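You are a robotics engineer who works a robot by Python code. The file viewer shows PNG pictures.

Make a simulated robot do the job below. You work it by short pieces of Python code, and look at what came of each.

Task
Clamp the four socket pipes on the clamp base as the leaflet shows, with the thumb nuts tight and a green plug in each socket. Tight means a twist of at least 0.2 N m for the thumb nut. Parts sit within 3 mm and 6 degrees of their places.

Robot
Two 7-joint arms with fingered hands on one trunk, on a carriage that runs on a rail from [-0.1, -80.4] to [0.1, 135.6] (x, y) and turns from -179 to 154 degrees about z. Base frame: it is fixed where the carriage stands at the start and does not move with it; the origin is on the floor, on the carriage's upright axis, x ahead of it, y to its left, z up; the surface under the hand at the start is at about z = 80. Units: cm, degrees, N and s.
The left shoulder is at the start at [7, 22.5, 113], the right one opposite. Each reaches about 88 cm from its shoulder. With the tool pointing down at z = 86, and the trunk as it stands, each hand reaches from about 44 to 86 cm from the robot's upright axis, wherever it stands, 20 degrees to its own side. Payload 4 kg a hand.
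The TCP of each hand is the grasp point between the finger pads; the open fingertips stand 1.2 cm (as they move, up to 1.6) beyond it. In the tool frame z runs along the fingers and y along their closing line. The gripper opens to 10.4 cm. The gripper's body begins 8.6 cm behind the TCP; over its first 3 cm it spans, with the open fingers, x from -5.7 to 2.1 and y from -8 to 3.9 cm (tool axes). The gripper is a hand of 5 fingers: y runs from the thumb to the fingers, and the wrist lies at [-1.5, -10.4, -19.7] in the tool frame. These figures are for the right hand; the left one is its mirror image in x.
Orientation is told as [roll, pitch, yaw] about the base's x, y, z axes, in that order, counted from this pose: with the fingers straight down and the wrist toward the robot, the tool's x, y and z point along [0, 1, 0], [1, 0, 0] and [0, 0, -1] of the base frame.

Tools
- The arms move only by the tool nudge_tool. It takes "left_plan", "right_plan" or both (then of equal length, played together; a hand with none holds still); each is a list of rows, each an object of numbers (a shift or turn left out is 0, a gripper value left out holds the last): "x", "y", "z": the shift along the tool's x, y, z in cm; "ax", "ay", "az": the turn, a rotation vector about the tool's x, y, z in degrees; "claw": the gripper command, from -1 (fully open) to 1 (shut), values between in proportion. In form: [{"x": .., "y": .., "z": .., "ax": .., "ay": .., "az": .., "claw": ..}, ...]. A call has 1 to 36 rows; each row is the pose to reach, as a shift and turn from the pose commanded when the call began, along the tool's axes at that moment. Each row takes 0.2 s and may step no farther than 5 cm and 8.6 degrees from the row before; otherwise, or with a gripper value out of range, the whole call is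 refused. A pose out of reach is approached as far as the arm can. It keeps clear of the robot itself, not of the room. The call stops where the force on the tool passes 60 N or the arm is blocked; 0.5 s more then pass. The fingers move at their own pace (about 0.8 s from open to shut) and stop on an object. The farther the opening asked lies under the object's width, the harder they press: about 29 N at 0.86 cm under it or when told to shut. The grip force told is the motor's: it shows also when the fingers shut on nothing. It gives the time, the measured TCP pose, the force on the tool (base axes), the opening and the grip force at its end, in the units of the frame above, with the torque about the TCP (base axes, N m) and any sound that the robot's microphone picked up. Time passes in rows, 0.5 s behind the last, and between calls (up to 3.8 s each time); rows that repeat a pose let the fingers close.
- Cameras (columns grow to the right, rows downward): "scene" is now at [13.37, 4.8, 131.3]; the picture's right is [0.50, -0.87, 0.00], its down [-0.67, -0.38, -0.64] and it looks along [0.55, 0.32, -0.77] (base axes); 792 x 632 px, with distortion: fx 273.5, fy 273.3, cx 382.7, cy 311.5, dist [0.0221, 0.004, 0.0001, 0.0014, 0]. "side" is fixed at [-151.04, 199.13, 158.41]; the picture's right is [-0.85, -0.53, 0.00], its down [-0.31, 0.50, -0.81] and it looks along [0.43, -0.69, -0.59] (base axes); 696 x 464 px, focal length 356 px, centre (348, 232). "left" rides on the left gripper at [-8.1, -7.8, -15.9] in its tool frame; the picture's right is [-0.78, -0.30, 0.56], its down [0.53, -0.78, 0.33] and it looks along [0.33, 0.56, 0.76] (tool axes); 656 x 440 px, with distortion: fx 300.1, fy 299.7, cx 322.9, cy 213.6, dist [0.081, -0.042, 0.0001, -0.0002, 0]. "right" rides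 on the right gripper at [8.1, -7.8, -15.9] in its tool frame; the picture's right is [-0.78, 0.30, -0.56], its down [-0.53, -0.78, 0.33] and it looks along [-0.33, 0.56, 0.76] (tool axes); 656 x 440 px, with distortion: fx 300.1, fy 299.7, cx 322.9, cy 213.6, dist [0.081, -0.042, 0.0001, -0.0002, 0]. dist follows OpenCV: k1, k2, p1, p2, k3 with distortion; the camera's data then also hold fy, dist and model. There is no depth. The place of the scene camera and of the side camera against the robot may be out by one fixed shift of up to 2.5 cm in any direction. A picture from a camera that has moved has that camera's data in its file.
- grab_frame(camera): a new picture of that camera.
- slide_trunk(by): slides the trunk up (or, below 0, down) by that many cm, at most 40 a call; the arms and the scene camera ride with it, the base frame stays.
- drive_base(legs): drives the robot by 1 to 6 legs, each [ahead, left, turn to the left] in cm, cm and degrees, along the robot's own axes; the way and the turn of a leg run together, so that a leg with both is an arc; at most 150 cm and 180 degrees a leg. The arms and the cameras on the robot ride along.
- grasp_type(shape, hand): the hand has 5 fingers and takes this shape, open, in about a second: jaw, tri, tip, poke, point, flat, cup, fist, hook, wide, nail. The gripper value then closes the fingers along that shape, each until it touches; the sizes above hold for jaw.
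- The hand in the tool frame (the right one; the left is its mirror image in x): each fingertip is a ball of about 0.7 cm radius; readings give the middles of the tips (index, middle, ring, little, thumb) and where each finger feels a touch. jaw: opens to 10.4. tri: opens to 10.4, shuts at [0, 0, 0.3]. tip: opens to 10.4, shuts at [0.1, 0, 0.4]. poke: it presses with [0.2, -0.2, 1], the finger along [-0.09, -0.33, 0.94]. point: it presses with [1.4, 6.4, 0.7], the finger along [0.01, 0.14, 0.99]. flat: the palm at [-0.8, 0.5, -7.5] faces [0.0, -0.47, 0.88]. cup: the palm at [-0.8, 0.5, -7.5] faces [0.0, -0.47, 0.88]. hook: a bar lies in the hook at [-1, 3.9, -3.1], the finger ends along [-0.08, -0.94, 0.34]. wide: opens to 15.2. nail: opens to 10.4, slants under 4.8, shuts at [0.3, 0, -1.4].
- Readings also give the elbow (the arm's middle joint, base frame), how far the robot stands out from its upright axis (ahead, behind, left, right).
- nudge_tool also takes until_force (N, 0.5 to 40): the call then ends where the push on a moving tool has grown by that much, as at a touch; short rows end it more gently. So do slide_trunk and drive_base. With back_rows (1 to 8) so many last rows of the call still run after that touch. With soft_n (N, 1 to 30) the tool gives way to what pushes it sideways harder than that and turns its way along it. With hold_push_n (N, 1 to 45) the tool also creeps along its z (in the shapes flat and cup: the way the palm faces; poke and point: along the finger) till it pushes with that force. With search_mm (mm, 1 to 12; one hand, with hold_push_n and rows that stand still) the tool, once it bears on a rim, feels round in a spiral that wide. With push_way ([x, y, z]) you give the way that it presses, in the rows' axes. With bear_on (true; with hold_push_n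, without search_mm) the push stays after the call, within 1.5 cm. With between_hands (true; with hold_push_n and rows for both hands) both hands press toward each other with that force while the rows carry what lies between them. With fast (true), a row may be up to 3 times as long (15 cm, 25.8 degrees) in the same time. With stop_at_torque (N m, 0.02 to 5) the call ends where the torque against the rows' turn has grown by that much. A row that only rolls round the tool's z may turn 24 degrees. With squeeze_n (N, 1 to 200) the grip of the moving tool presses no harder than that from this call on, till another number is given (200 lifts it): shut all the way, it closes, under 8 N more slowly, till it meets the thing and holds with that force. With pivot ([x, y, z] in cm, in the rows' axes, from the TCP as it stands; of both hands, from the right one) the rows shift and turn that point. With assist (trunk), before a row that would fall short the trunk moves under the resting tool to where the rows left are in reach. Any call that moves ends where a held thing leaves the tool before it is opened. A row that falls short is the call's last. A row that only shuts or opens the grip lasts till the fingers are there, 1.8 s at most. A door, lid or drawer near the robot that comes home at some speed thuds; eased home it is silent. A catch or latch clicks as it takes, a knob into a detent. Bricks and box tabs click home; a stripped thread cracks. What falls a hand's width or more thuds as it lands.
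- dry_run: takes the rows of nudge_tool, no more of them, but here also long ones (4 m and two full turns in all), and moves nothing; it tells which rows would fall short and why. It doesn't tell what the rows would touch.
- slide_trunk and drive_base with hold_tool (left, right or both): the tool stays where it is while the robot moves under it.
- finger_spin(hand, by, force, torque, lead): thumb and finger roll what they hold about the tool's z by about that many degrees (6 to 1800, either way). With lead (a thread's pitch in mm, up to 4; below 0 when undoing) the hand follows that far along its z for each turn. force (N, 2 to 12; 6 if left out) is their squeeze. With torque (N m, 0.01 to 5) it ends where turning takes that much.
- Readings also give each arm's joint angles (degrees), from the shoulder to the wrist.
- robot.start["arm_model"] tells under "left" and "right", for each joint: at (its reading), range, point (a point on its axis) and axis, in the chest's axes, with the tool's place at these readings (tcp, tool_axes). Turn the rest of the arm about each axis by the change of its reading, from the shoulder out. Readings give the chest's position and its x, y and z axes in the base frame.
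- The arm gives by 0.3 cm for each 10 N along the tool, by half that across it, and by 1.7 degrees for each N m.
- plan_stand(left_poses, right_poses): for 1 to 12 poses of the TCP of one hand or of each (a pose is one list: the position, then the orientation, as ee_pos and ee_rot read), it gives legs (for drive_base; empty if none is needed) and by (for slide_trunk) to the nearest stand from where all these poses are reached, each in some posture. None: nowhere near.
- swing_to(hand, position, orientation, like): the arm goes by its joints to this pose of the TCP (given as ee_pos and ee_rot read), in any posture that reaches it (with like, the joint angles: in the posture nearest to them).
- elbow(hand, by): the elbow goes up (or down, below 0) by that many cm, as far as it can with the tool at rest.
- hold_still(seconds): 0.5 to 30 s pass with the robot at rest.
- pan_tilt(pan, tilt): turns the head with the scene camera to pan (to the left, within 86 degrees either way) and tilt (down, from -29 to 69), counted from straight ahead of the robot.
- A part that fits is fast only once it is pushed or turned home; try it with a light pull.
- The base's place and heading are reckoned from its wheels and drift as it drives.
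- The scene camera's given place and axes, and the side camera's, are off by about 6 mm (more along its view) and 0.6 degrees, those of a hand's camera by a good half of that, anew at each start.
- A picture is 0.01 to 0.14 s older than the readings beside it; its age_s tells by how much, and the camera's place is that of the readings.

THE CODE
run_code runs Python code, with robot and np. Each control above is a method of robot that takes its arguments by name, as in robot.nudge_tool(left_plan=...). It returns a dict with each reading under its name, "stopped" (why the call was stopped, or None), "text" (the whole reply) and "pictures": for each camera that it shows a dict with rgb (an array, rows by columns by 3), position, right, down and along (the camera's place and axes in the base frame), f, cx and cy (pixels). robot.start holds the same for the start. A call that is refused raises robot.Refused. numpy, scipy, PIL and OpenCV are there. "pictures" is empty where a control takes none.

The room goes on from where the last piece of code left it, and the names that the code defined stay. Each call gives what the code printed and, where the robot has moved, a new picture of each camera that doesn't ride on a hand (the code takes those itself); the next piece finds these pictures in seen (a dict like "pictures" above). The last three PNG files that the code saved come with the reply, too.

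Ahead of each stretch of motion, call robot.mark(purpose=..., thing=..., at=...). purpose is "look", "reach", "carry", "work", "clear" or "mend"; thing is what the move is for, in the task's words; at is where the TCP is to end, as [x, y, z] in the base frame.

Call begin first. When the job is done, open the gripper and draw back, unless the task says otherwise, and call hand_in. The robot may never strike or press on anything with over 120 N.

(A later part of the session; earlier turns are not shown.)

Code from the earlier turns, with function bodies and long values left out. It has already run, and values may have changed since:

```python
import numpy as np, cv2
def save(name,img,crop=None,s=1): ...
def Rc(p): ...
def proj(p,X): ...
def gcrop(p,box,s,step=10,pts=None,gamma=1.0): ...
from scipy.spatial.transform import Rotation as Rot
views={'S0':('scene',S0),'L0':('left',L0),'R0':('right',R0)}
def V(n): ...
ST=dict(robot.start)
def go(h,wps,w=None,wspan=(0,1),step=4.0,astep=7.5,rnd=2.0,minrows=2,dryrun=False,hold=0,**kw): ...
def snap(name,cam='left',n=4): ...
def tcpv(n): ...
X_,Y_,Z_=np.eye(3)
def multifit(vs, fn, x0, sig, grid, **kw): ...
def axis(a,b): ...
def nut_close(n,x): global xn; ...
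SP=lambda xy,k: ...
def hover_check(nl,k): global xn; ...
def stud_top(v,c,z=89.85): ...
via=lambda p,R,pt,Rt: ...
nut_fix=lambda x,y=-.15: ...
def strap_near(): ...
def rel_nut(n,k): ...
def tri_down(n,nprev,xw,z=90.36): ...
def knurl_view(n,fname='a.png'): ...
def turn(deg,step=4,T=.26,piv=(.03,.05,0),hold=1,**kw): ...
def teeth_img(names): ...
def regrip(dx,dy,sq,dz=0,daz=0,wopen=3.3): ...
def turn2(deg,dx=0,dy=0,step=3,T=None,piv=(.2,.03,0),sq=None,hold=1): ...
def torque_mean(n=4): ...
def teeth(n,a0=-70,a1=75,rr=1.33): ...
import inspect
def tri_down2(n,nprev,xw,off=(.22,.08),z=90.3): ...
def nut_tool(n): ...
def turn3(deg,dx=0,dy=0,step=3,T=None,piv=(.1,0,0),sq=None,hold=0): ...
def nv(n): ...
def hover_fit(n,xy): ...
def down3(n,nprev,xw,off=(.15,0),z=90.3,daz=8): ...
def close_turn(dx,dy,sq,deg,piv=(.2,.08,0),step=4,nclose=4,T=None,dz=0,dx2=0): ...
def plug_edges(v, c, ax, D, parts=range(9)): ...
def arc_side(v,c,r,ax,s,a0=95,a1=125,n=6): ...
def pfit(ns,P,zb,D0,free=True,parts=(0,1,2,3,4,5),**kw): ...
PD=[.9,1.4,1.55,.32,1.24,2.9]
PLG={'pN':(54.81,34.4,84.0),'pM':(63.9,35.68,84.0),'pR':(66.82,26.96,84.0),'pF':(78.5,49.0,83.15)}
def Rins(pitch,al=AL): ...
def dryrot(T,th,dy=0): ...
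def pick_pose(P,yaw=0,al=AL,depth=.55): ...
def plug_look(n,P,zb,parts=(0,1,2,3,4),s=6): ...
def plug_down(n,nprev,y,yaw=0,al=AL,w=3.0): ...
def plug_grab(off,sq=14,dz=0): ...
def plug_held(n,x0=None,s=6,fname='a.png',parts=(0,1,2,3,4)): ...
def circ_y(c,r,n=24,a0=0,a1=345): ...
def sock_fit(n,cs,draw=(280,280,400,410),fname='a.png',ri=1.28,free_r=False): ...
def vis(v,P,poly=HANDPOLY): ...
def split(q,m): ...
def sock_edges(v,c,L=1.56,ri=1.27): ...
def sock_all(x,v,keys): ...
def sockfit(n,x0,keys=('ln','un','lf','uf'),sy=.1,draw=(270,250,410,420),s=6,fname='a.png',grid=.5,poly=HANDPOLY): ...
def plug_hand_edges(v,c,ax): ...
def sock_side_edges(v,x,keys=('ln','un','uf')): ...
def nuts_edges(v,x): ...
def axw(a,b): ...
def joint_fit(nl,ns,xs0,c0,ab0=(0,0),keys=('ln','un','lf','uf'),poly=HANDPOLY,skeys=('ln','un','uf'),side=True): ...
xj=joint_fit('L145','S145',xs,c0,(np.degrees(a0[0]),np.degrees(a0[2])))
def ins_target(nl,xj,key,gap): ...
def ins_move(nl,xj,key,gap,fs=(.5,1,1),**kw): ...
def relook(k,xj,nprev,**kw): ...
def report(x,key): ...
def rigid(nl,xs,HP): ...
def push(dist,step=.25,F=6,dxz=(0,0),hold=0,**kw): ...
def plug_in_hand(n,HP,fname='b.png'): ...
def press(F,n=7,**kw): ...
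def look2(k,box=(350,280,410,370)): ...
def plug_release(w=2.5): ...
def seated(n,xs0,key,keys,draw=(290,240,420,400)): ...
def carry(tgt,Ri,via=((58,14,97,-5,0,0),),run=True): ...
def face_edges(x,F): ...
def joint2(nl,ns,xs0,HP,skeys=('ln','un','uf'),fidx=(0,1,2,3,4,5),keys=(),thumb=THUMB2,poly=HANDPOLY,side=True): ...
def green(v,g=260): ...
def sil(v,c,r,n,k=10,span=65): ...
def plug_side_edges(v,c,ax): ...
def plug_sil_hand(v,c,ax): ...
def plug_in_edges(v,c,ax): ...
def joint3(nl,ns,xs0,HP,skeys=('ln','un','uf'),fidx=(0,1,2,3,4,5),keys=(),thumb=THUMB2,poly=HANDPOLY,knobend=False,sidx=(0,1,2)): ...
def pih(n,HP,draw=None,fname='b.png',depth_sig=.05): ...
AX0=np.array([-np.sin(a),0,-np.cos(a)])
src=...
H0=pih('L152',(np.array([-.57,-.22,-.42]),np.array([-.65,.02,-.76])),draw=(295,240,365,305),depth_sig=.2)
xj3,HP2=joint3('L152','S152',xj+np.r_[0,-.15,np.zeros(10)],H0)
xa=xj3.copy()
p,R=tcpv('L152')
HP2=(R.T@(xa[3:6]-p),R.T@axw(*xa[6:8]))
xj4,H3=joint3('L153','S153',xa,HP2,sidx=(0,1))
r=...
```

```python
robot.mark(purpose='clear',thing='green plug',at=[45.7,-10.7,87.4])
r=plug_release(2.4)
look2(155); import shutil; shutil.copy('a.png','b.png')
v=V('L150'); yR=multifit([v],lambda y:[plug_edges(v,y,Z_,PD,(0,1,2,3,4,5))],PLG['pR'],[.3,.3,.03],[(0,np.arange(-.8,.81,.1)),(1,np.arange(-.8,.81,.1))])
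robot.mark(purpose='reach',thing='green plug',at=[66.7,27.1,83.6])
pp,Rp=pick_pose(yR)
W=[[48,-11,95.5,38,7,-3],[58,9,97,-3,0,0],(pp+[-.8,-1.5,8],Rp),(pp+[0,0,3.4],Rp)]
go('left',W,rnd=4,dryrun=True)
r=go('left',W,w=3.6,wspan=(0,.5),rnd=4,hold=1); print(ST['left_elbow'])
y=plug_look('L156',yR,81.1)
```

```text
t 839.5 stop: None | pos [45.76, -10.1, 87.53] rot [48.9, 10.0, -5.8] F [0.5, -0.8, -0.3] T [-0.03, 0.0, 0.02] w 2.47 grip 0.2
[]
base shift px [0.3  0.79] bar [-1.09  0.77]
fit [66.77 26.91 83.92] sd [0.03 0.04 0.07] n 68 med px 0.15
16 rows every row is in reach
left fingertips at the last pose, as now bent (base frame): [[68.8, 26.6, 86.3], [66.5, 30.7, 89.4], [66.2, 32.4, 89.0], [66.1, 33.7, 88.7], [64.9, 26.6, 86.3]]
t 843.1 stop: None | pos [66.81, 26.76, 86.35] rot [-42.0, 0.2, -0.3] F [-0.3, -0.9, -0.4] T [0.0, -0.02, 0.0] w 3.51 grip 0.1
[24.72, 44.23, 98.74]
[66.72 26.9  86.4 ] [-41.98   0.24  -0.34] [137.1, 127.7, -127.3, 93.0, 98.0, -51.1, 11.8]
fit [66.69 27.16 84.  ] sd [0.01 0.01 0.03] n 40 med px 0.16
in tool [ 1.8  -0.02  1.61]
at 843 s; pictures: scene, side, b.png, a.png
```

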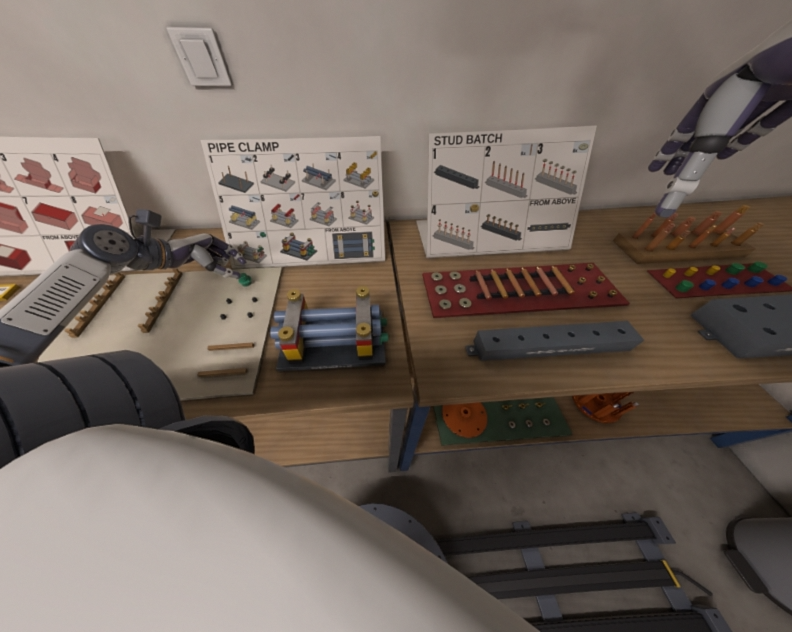

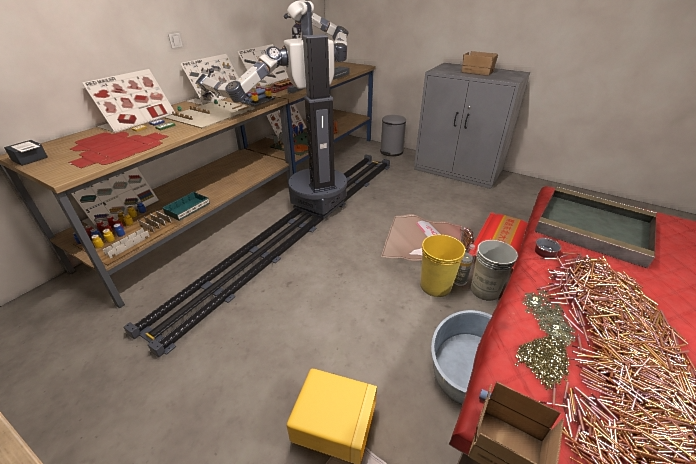

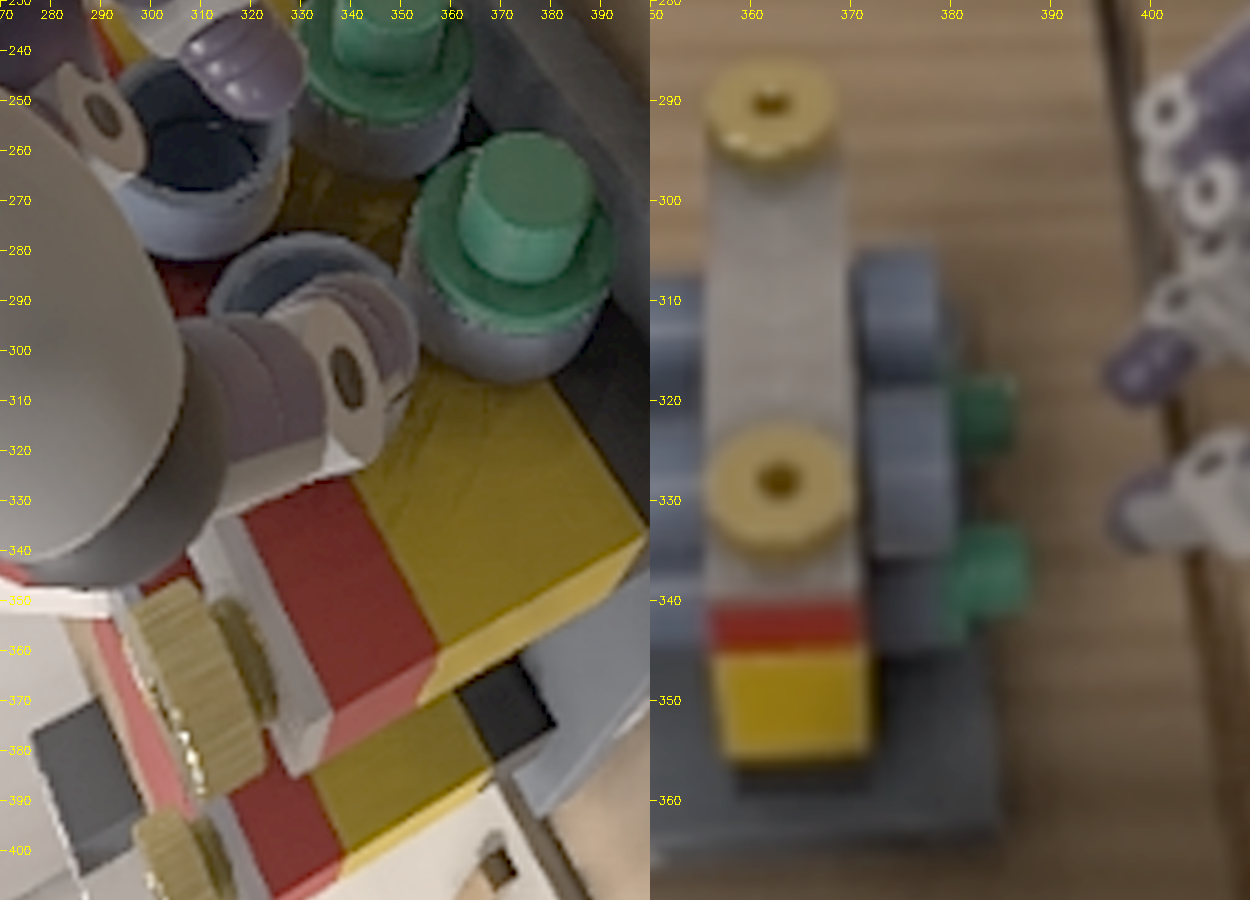

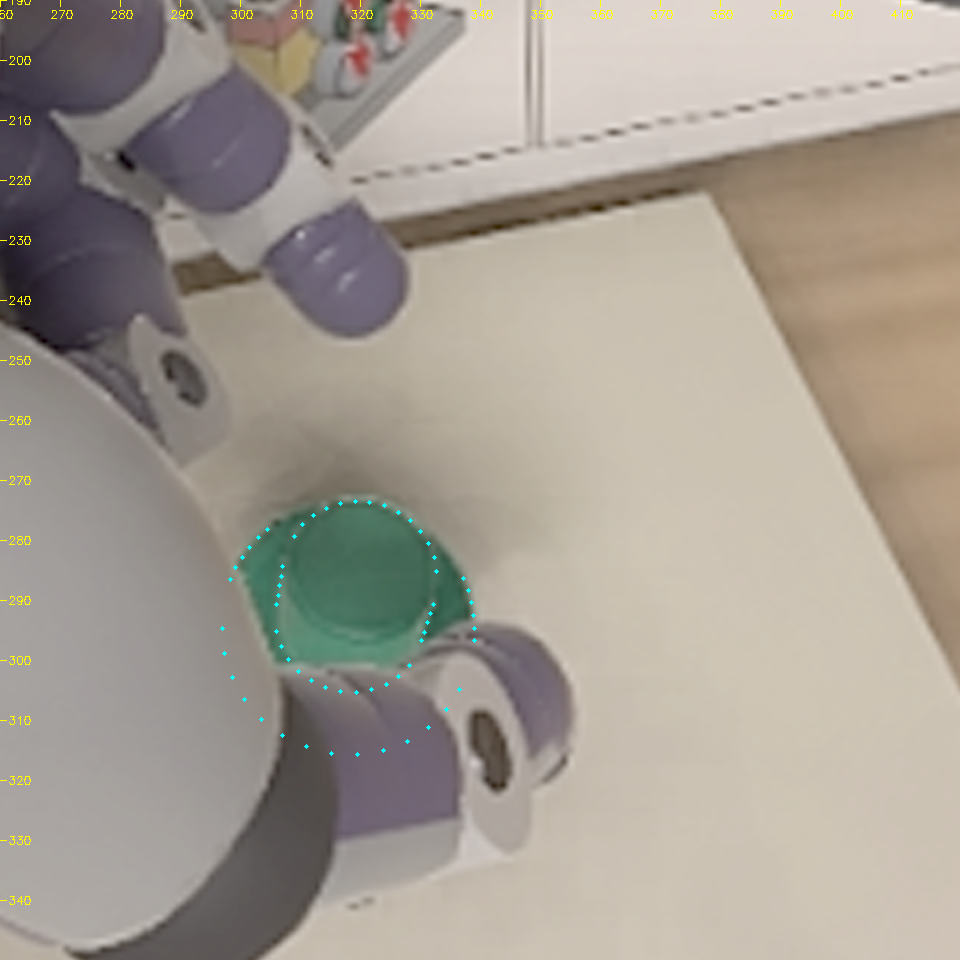

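```python
y2,off=plug_down('L157','L156',y+[0.04,-.04,.1])
```

```text
t 844.6 stop: None | pos [66.74, 27.25, 83.75] rot [-42.0, 0.2, -0.2] F [0.4, -0.2, -0.5] T [0.0, 0.04, 0.02] w 2.77 grip 0.1
None
[66.81 27.15 83.75] [-41.89   0.24  -0.28] [138.7, 128.6, -130.9, 90.4, 98.9, -49.2, 8.0]
fit [66.86 26.98 83.85] sd [0.03 0.02 0.07] n 56 med px 0.20
in tool [-0.19  0.05  0.04]
off [ 0.05 -0.01 -0.4 ]
at 845 s; pictures: scene, side, a.png
```

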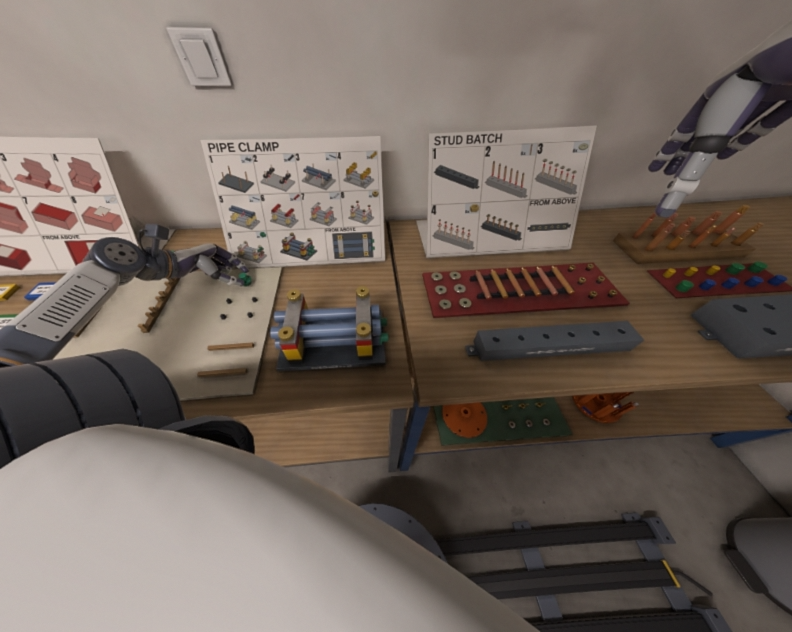

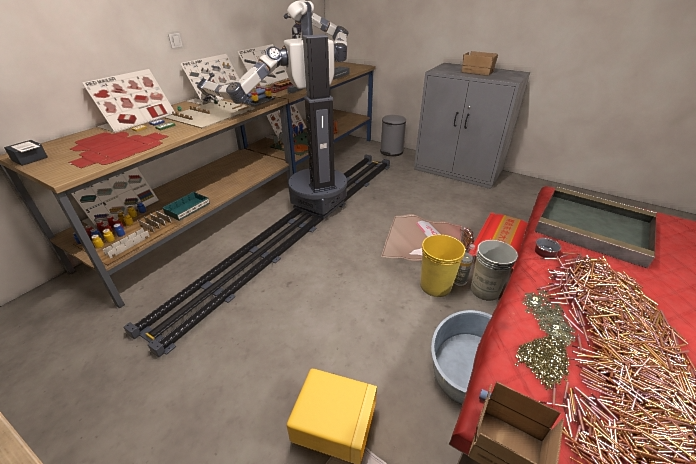

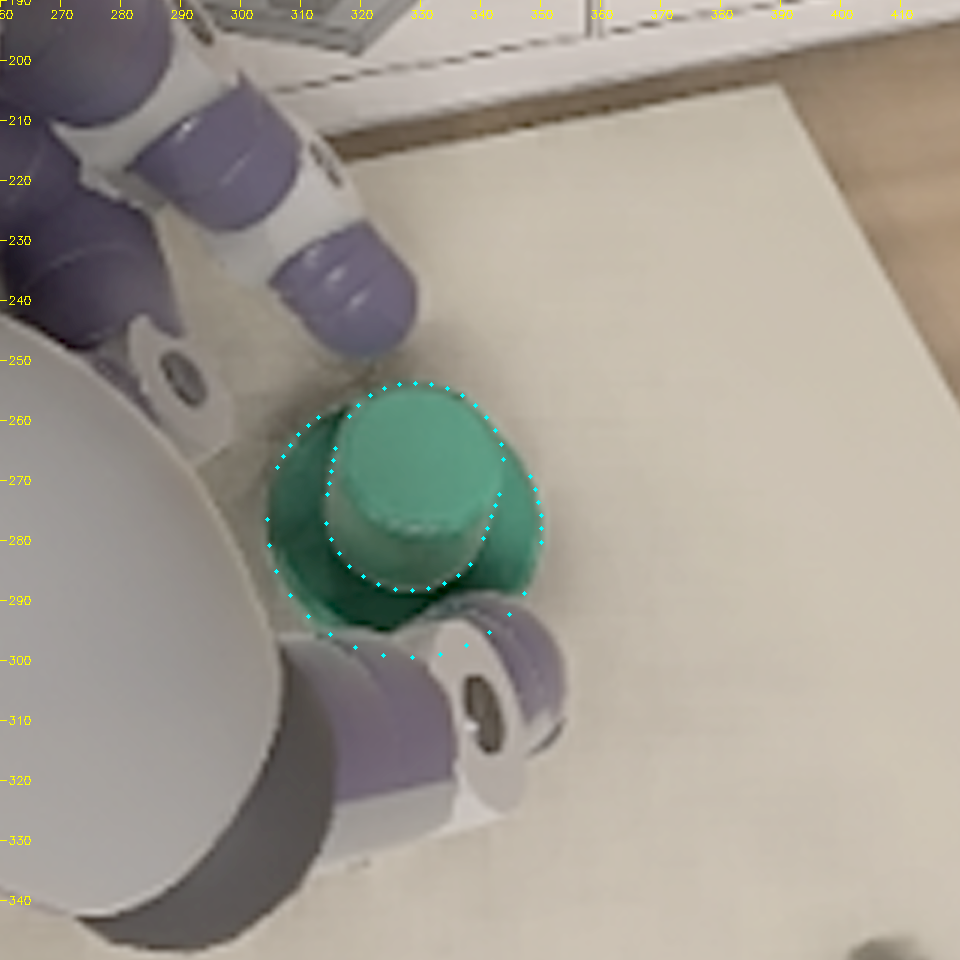

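```python
r=plug_grab([0,0],dz=-.18)
robot.mark(purpose='carry',thing='green plug',at=[49.6,-7.5,87.0])
Ri=Rot.from_euler('z',-3.5,degrees=True).as_matrix()@Rins(10,44)
r=carry([49.55,-10.5,87.3],Ri,via=((59,10,97,-3,0,0),))
snap('L158',n=8); snap('S158','scene',6)
H0=pih('L158',(np.array([-.4,0,-.2]),AX0),draw=(295,240,365,305),depth_sig=.15); print(H0)
save('c.png',gcrop(V('L158'),(260,220,460,440),4,gamma=.55))
xs=sockfit('L158',xj[:3],keys=('ln','un','lf'),sy=.1,grid=.4,fname='a.png') if False else None
print(ST['left_touch'])
```

```text
t 846.3 stop: None | pos [66.94, 27.27, 83.55] rot [-41.8, 0.2, -0.2] F [0.3, -0.1, 0.1] T [-0.02, 0.02, -0.02] w 1.28 grip 10.1
[[-0.25, 1.31, 0.35], [-0.02, -1.38, 0.33]] [[-0.16, 1.02, 0.51], None, None, None, [0.07, -0.94, 0.39]]
18 every row is in reach
t 850.5 stop: None | pos [49.43, -10.48, 87.52] rot [45.5, 10.0, -3.3] F [-0.2, 0.2, 0.1] T [0.0, -0.01, -0.01] w 1.29 grip 13.5
fit [ 0.08  0.   -0.08  1.37  3.74] sd [0.01 0.01 0.08 0.53 0.55] n 87 med px 0.25
(array([-0.5 , -0.04, -0.23]), array([-0.65,  0.07, -0.76]))
[[-0.12, 0.88, 0.45], None, None, None, [-0.08, -1.11, 0.42]]
at 851 s; pictures: scene, side, b.png, c.png
```

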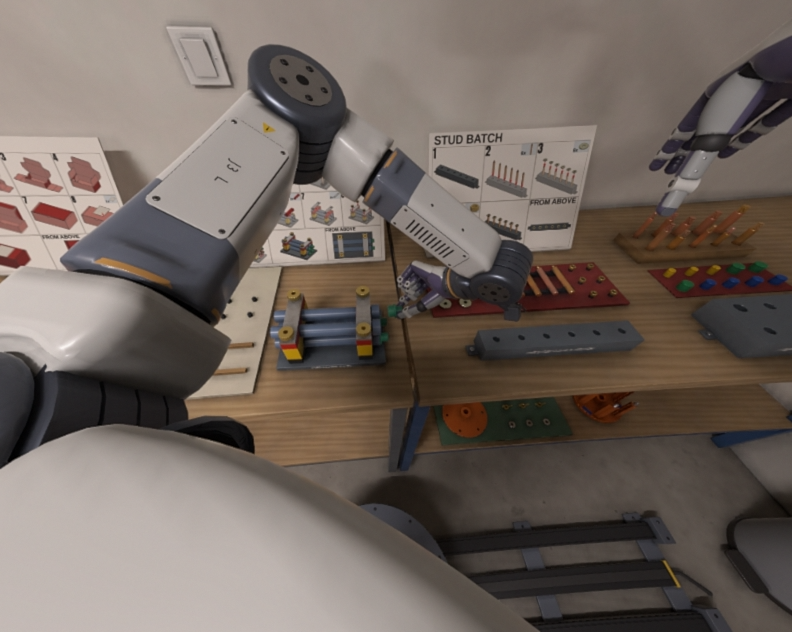

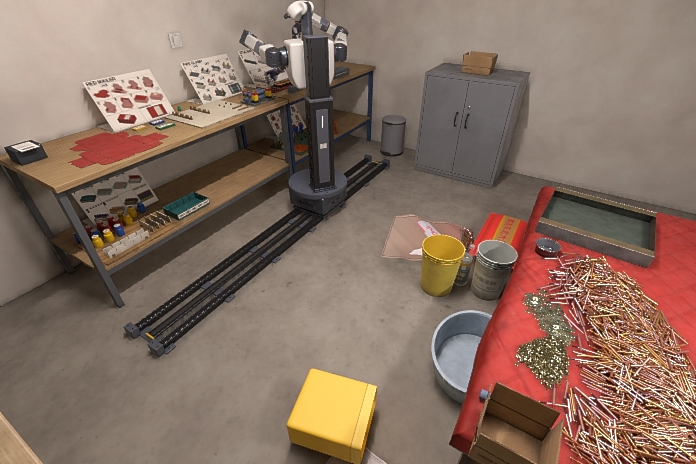

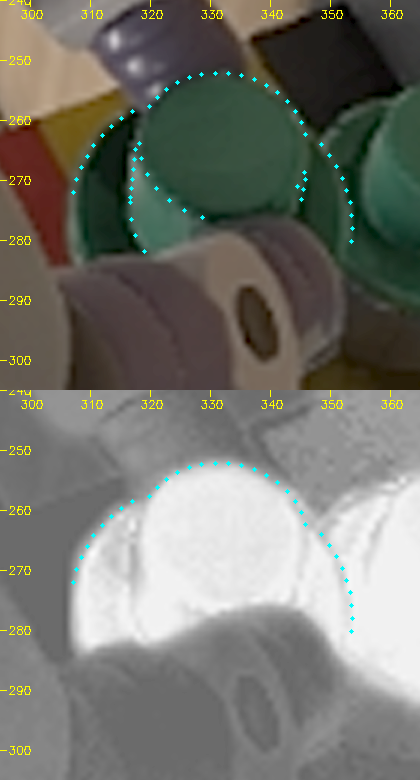

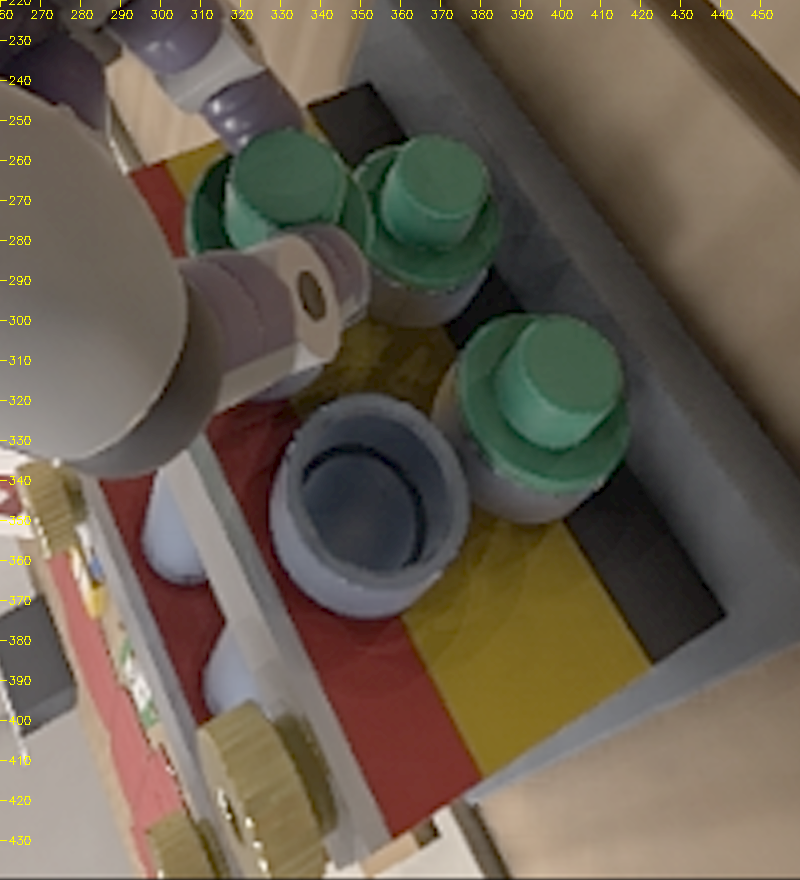

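```python
xj5,HP3=joint3('L158','S158',xj3,H0,keys=('un','uf'),skeys=('un','uf')); report(xj5,'uf')
```

```text
fit [47.6  -6.38 83.5 ] sd [0.   0.03 0.02] n 48 med px 0.07
fit [47.68 -5.99 83.59] sd [0.02 0.02 0.02] n 113 med px 0.29
fit [ 47.6   -6.39  83.51  49.18 -11.1   87.47   2.11   3.03   0.15   0.29
  -0.  ] sd [0.   0.03 0.01 0.02 0.04 0.02 0.74 0.69 0.09 0.03 0.11] n 315 med px 0.22
in hand (array([-0.55, -0.1 , -0.38]), array([-0.65,  0.08, -0.76]))
shank tip - mouth [-0.52 -1.79  0.31] flange - mouth [-0.48 -2.96  0.38] tilt 3.013492744040461 3.0254433193944785
at 851 s; pictures: a.png
```

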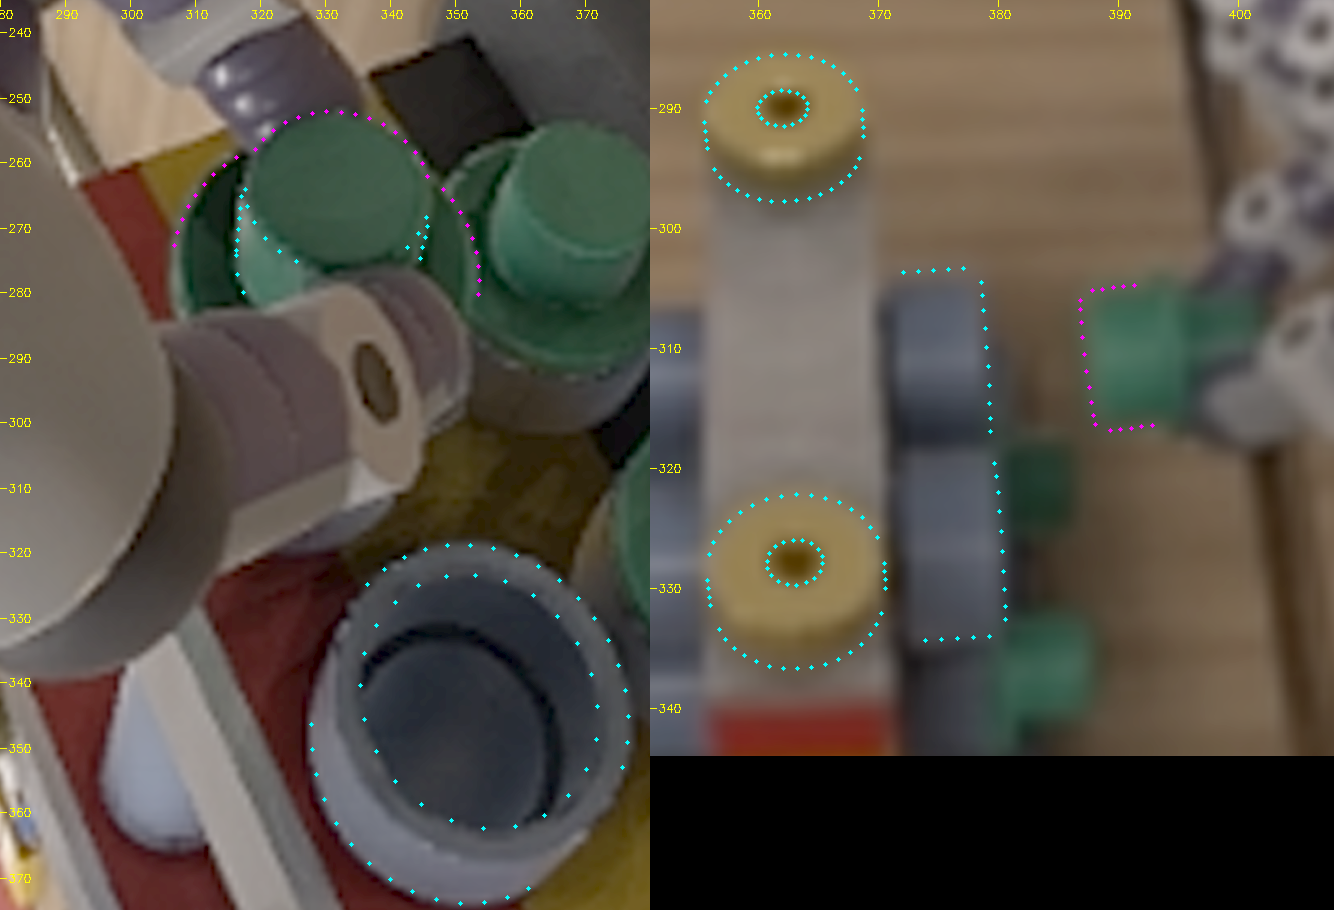

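```python
xa=xj5.copy(); xa[6:8]=[1.0,2.5]; xa[3]-=.02
p,R=tcpv('L158'); HP3=(R.T@(xa[3:6]-p),R.T@axw(*xa[6:8]))
r=ins_move('L158',xa,'uf',.55,fs=(.35,.7,1,1),until_force=3)
snap('L159',n=8); snap('S159','scene',6)
xj6,H3=joint3('L159','S159',xa,HP3,keys=('un','uf'),skeys=('un','uf'),sidx=(0,1)); report(xj6,'uf'); report(rigid('L159',xj6,HP3),'uf')
```

```text
t 851.5 stop: None | pos [49.84, -9.17, 87.16] rot [48.0, 10.0, -5.0] F [-0.9, -1.1, -0.5] T [-0.01, -0.02, -0.04] w 1.29 grip 14.0
fit [47.56 -6.37 83.68] sd [0.   0.03 0.01] n 46 med px 0.09
fit [47.55 -6.02 83.77] sd [0.03 0.02 0.03] n 113 med px 0.28
fit [47.56 -6.37 83.68 49.62 -9.79 87.12  0.26  0.06  0.29  0.26 -0.29] sd [0.   0.03 0.01 0.04 0.08 0.03 0.65 0.54 0.1  0.03 0.12] n 298 med px 0.24
in hand (array([-0.53, -0.08, -0.34]), array([-0.65,  0.09, -0.75]))
shank tip - mouth [ 0.05 -0.49 -0.07] flange - mouth [ 0.06 -1.67 -0.07] tilt 1.1567992055461649 0.06434130051442542
shank tip - mouth [ 0.08 -0.53 -0.04] flange - mouth [ 0.05 -1.71 -0.04] tilt -0.30715123973232095 -0.10988588386489359
at 852 s; pictures: scene, side, a.png
```

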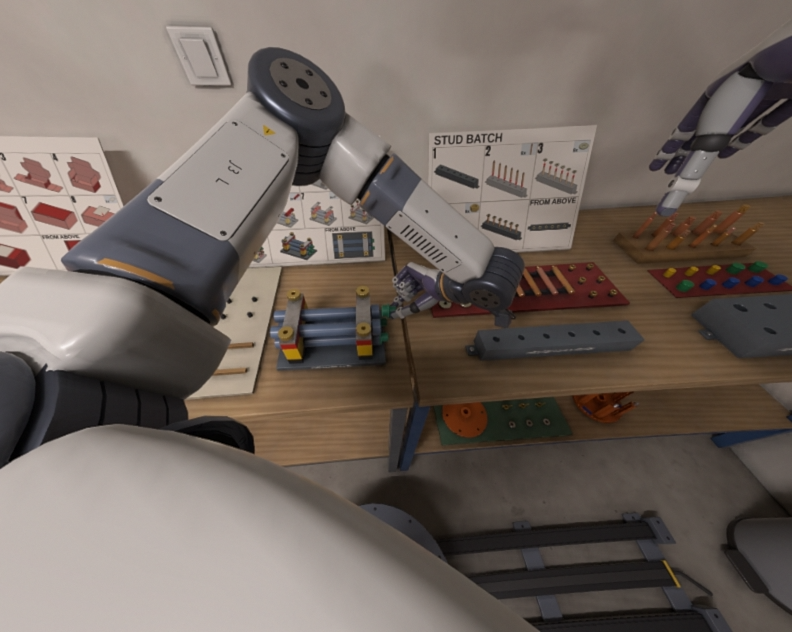

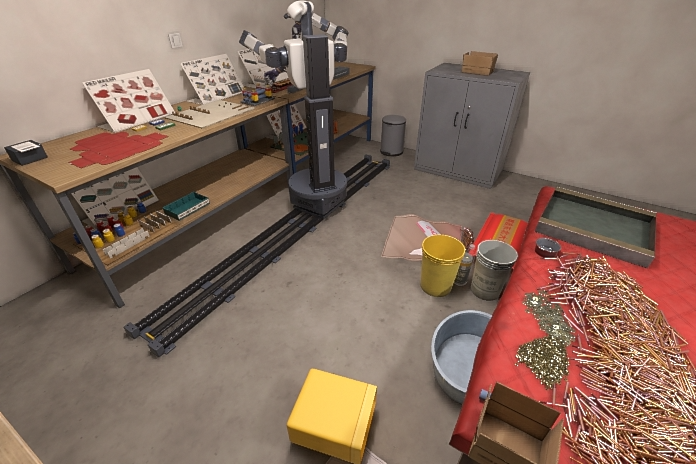

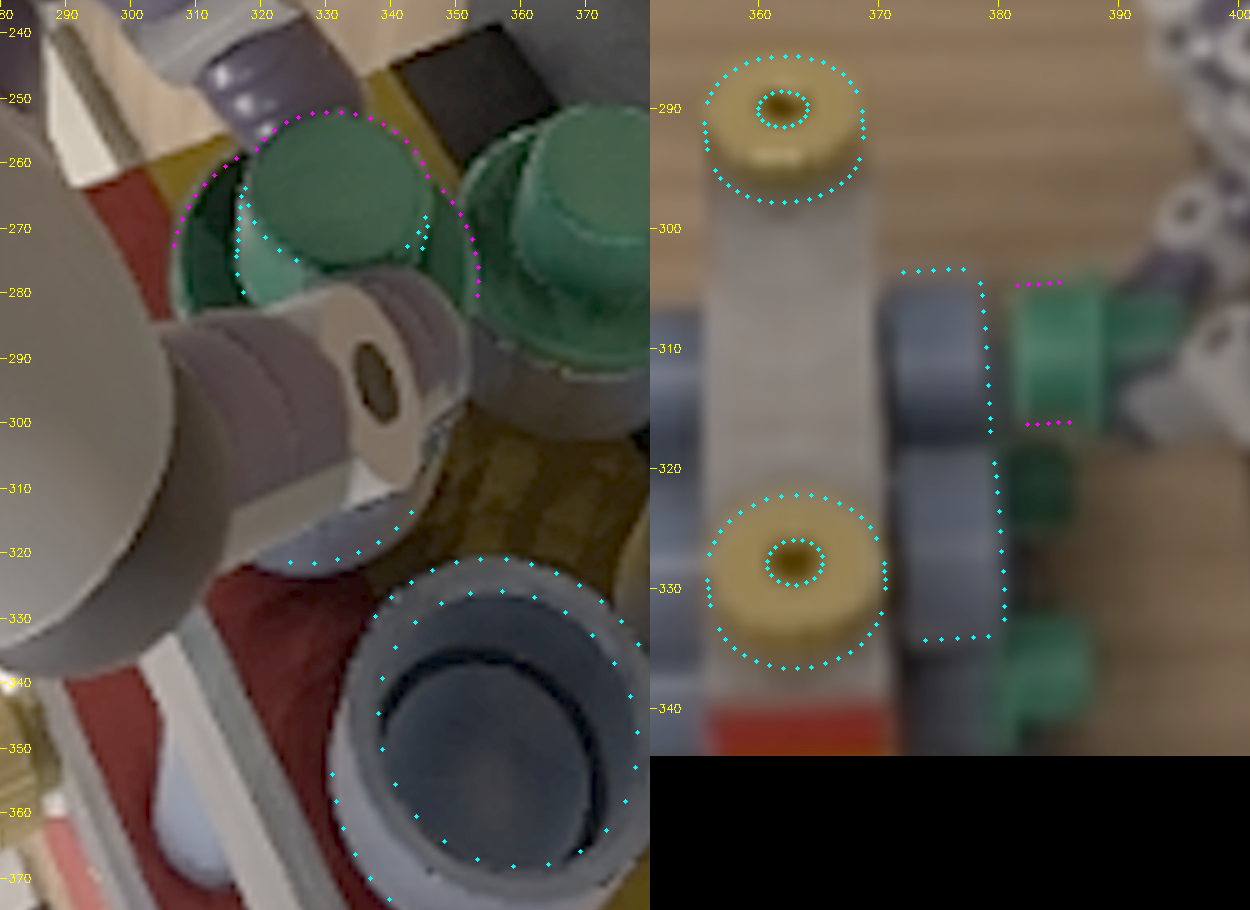

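```python
robot.mark(purpose='work',thing='green plug',at=[49.7,-7.3,87.15])
r=push(1.3,step=.26,F=4,dxz=(-.14,.03))
if r['stopped'] is None: r=press(8,n=7)
look2(160)
```

```text
t 852.8 stop: None | pos [49.84, -8.17, 87.23] rot [48.0, 10.0, -5.0] F [-0.9, -1.4, -0.7] T [-0.04, -0.04, -0.02] w 1.27 grip 14.3
[] [[-0.05, 1.13, 0.32], [-0.19, -1.5, 0.28]] [[-0.01, 0.9, 0.51], None, None, None, [-0.04, -1.07, 0.56]]
moved [ 0.02  0.94 -0.08]
t 854.4 stop: None | pos [49.78, -7.16, 87.18] rot [48.0, 10.0, -5.1] F [-1.2, -8.8, -4.1] T [-0.09, 0.02, 0.0] w 1.27 grip 14.0
['heard: snap'] [-1.08, -1.86, -1.23] [[-0.05, 1.13, 0.32], [-0.32, -1.54, 0.36]] [[0.02, 1.02, 0.57], None, None, None, [-0.11, -1.15, 0.56]]
moved [0.02 1.14 0.03]
base shift px [-0.62  0.45] bar [-0.46  0.11]
at 854 s; pictures: scene, side, a.png
```

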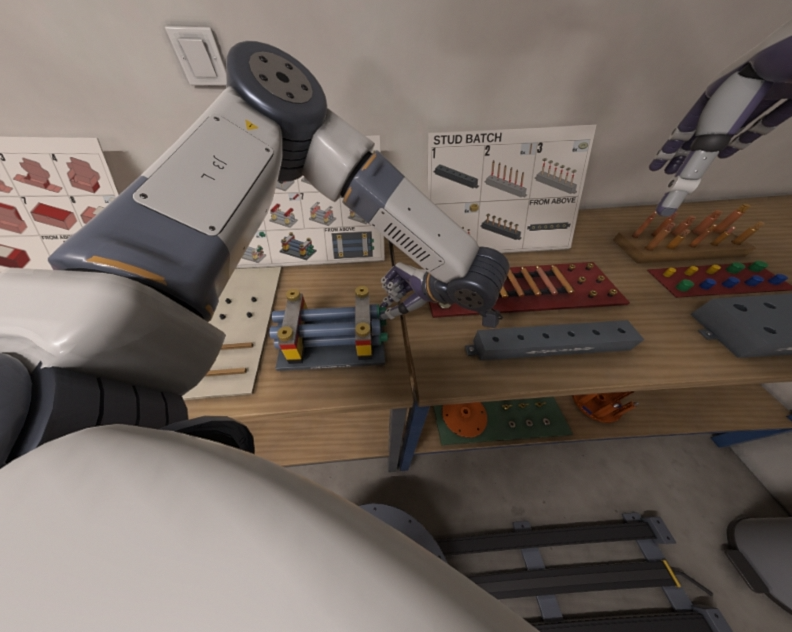

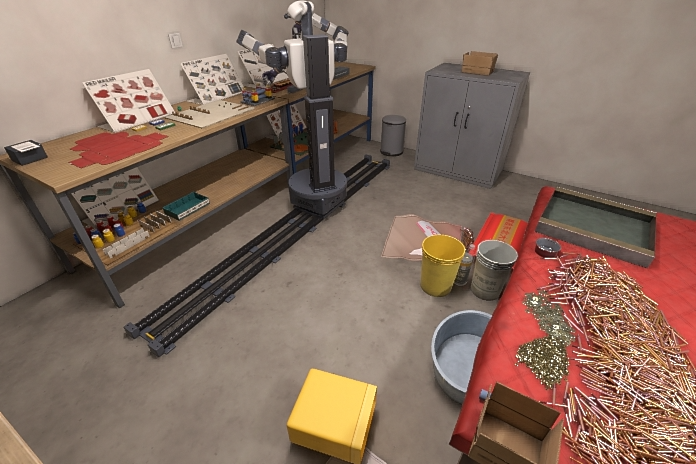

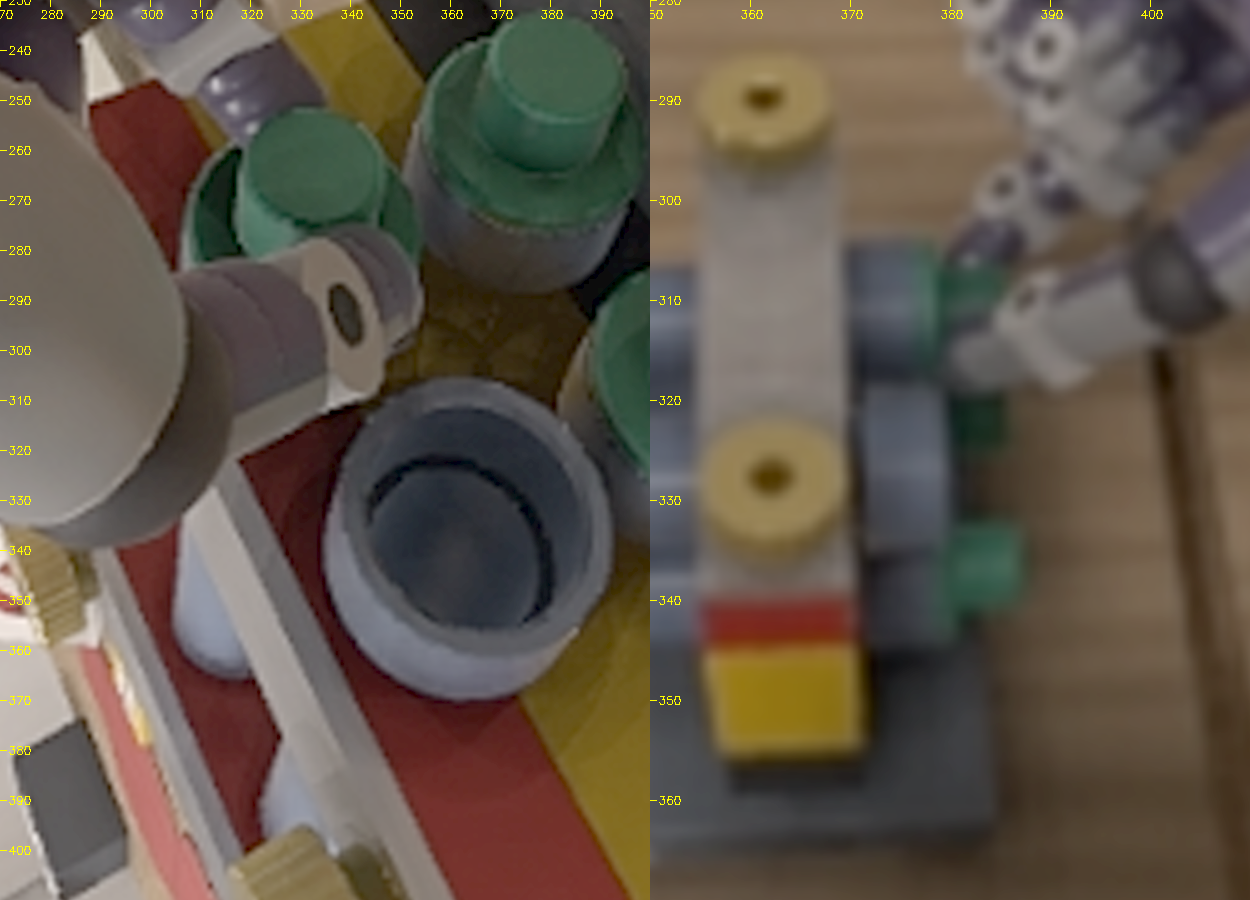

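```python
snap('S160b','scene',16)
def strip(n): 
    s=V(n); return np.hstack([gcrop(s,(266,284,312,362),9,gamma=.7),gcrop(s,(350,284,396,362),9,gamma=.7)])
save('a.png',np.hstack([strip('S145'),strip('S155')])); save('b.png',np.hstack([strip('S159'),strip('S160b')]))
```

```text
at 854 s; pictures: a.png, b.png
```

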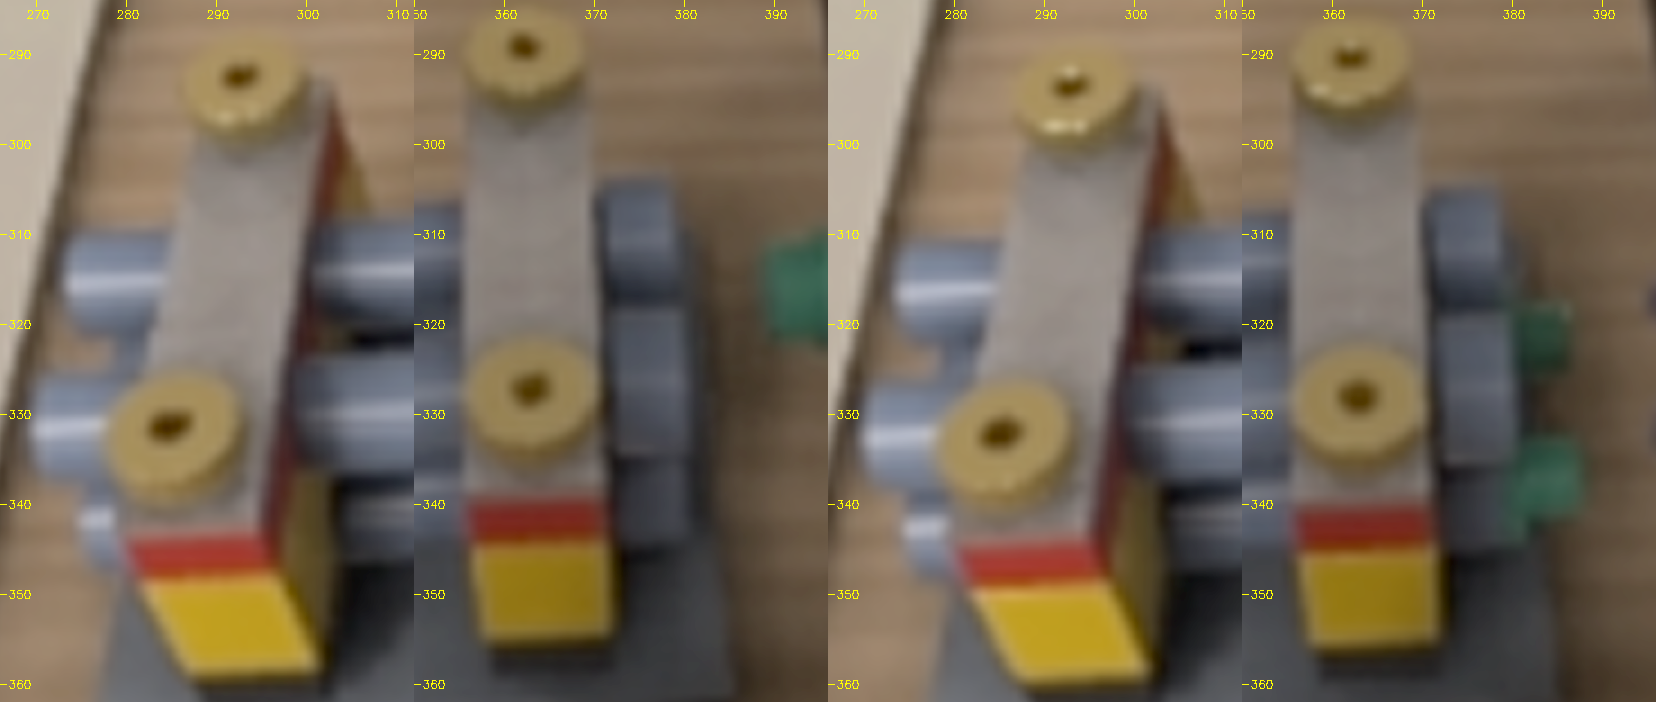

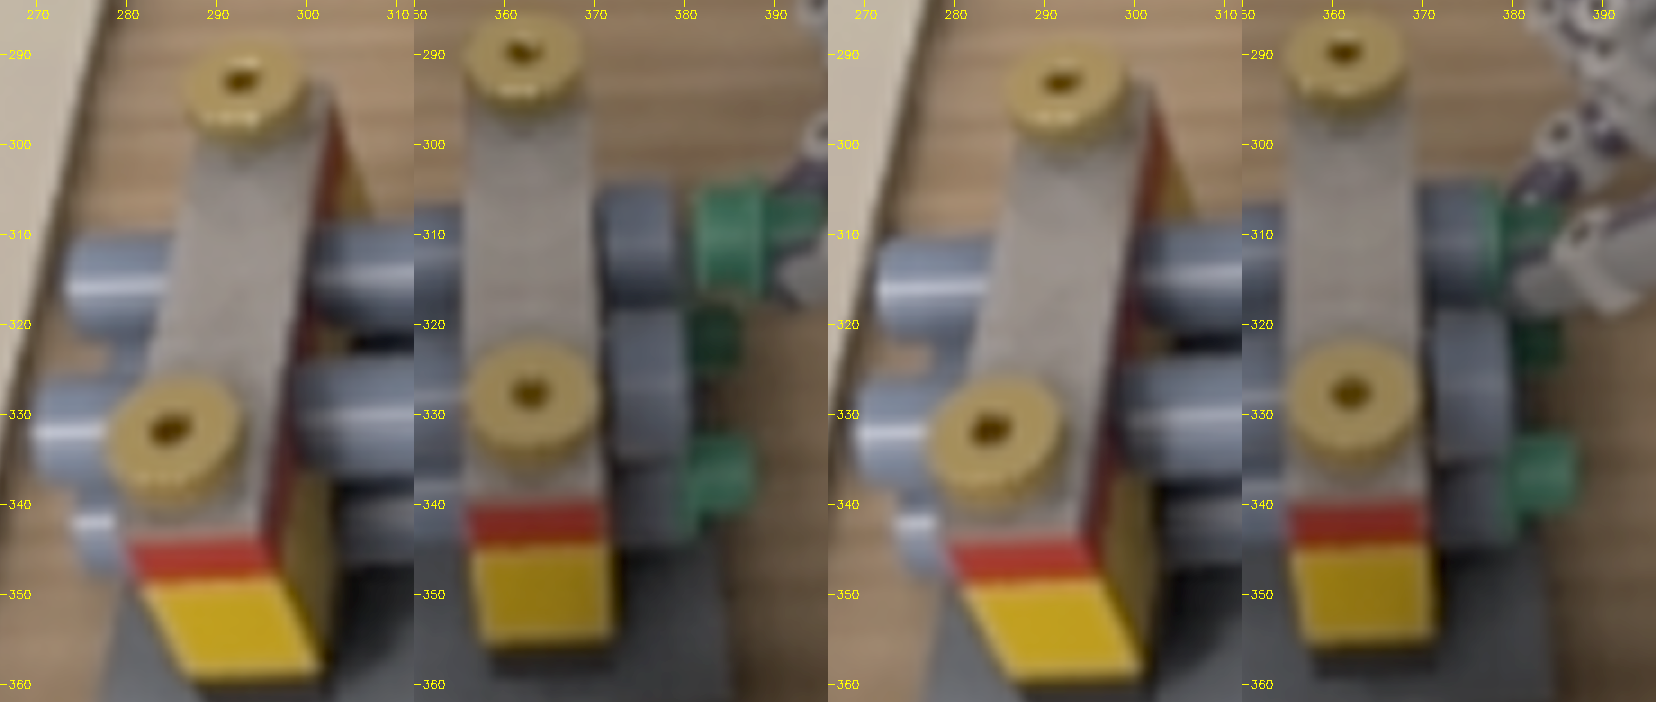

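```python
def leaf(v,y0,y1,t0,t1,s=60,x0=73.5,z0=80.25,lean=30):
    # left of the picture = +y ; t runs up the leaflet
    W=int((y1-y0)*s);H=int((t1-t0)*s); ys=y1-(np.arange(W)+.5)/s; ts=t1-(np.arange(H)+.5)/s
    T,Y=np.meshgrid(ts,ys,indexing='ij'); a=np.radians(lean)
    P=np.c_[x0+T.ravel()*np.sin(a),Y.ravel(),z0+T.ravel()*np.cos(a)]
    uv=proj(v,P).reshape(H,W,2).astype(np.float32); im=cv2.remap(v['rgb'],uv[...,0],uv[...,1],cv2.INTER_CUBIC)
    return (255*(im/255.)**.7).astype(np.uint8)
c=[]
for n,(cam,p) in views.items():
    if cam!='left': continue
    v=V(n); P=np.array([[76,-5,84.5],[76,-6,84.5],[76,3,84.5]]); Xc=(P-v['position'])@Rc(v).T
    if Xc[:,2].min()<5 or np.abs(Xc[:,0]/Xc[:,2]).max()>1.1 or np.abs(Xc[:,1]/Xc[:,2]).max()>.8: continue
    U=proj(v,P)
    if (U<5).any() or (U[:,0]>650).any() or (U[:,1]>435).any(): continue
    if not vis(v,P).all(): continue
    c.append((round(float(np.linalg.norm(U[0]-U[1])),1),n))
c.sort(reverse=True); print(c[:20])
ims=[]
for _,n in c[:8]:
    im=leaf(V(n),-9,6,0,10,26); cv2.putText(im,n,(3,14),0,.5,(255,0,0),1); ims.append(im)
while len(ims)<8: ims.append(ims[0]*0)
save('a.png',np.vstack([np.hstack(ims[:4]),np.hstack(ims[4:])]))
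```

```text
[(11.0, 'L38'), (10.9, 'L37'), (10.8, 'L36'), (9.9, 'L39'), (9.3, 'L21'), (9.2, 'L35'), (9.2, 'L34'), (9.1, 'L40'), (9.0, 'L28'), (8.7, 'L18'), (8.5, 'L154'), (8.3, 'L160'), (7.8, 'L85'), (7.7, 'L88'), (7.7, 'L87'), (7.7, 'L86'), (7.6, 'L159'), (7.3, 'L84'), (7.2, 'L155'), (7.1, 'L157')]
at 854 s; pictures: a.png
```

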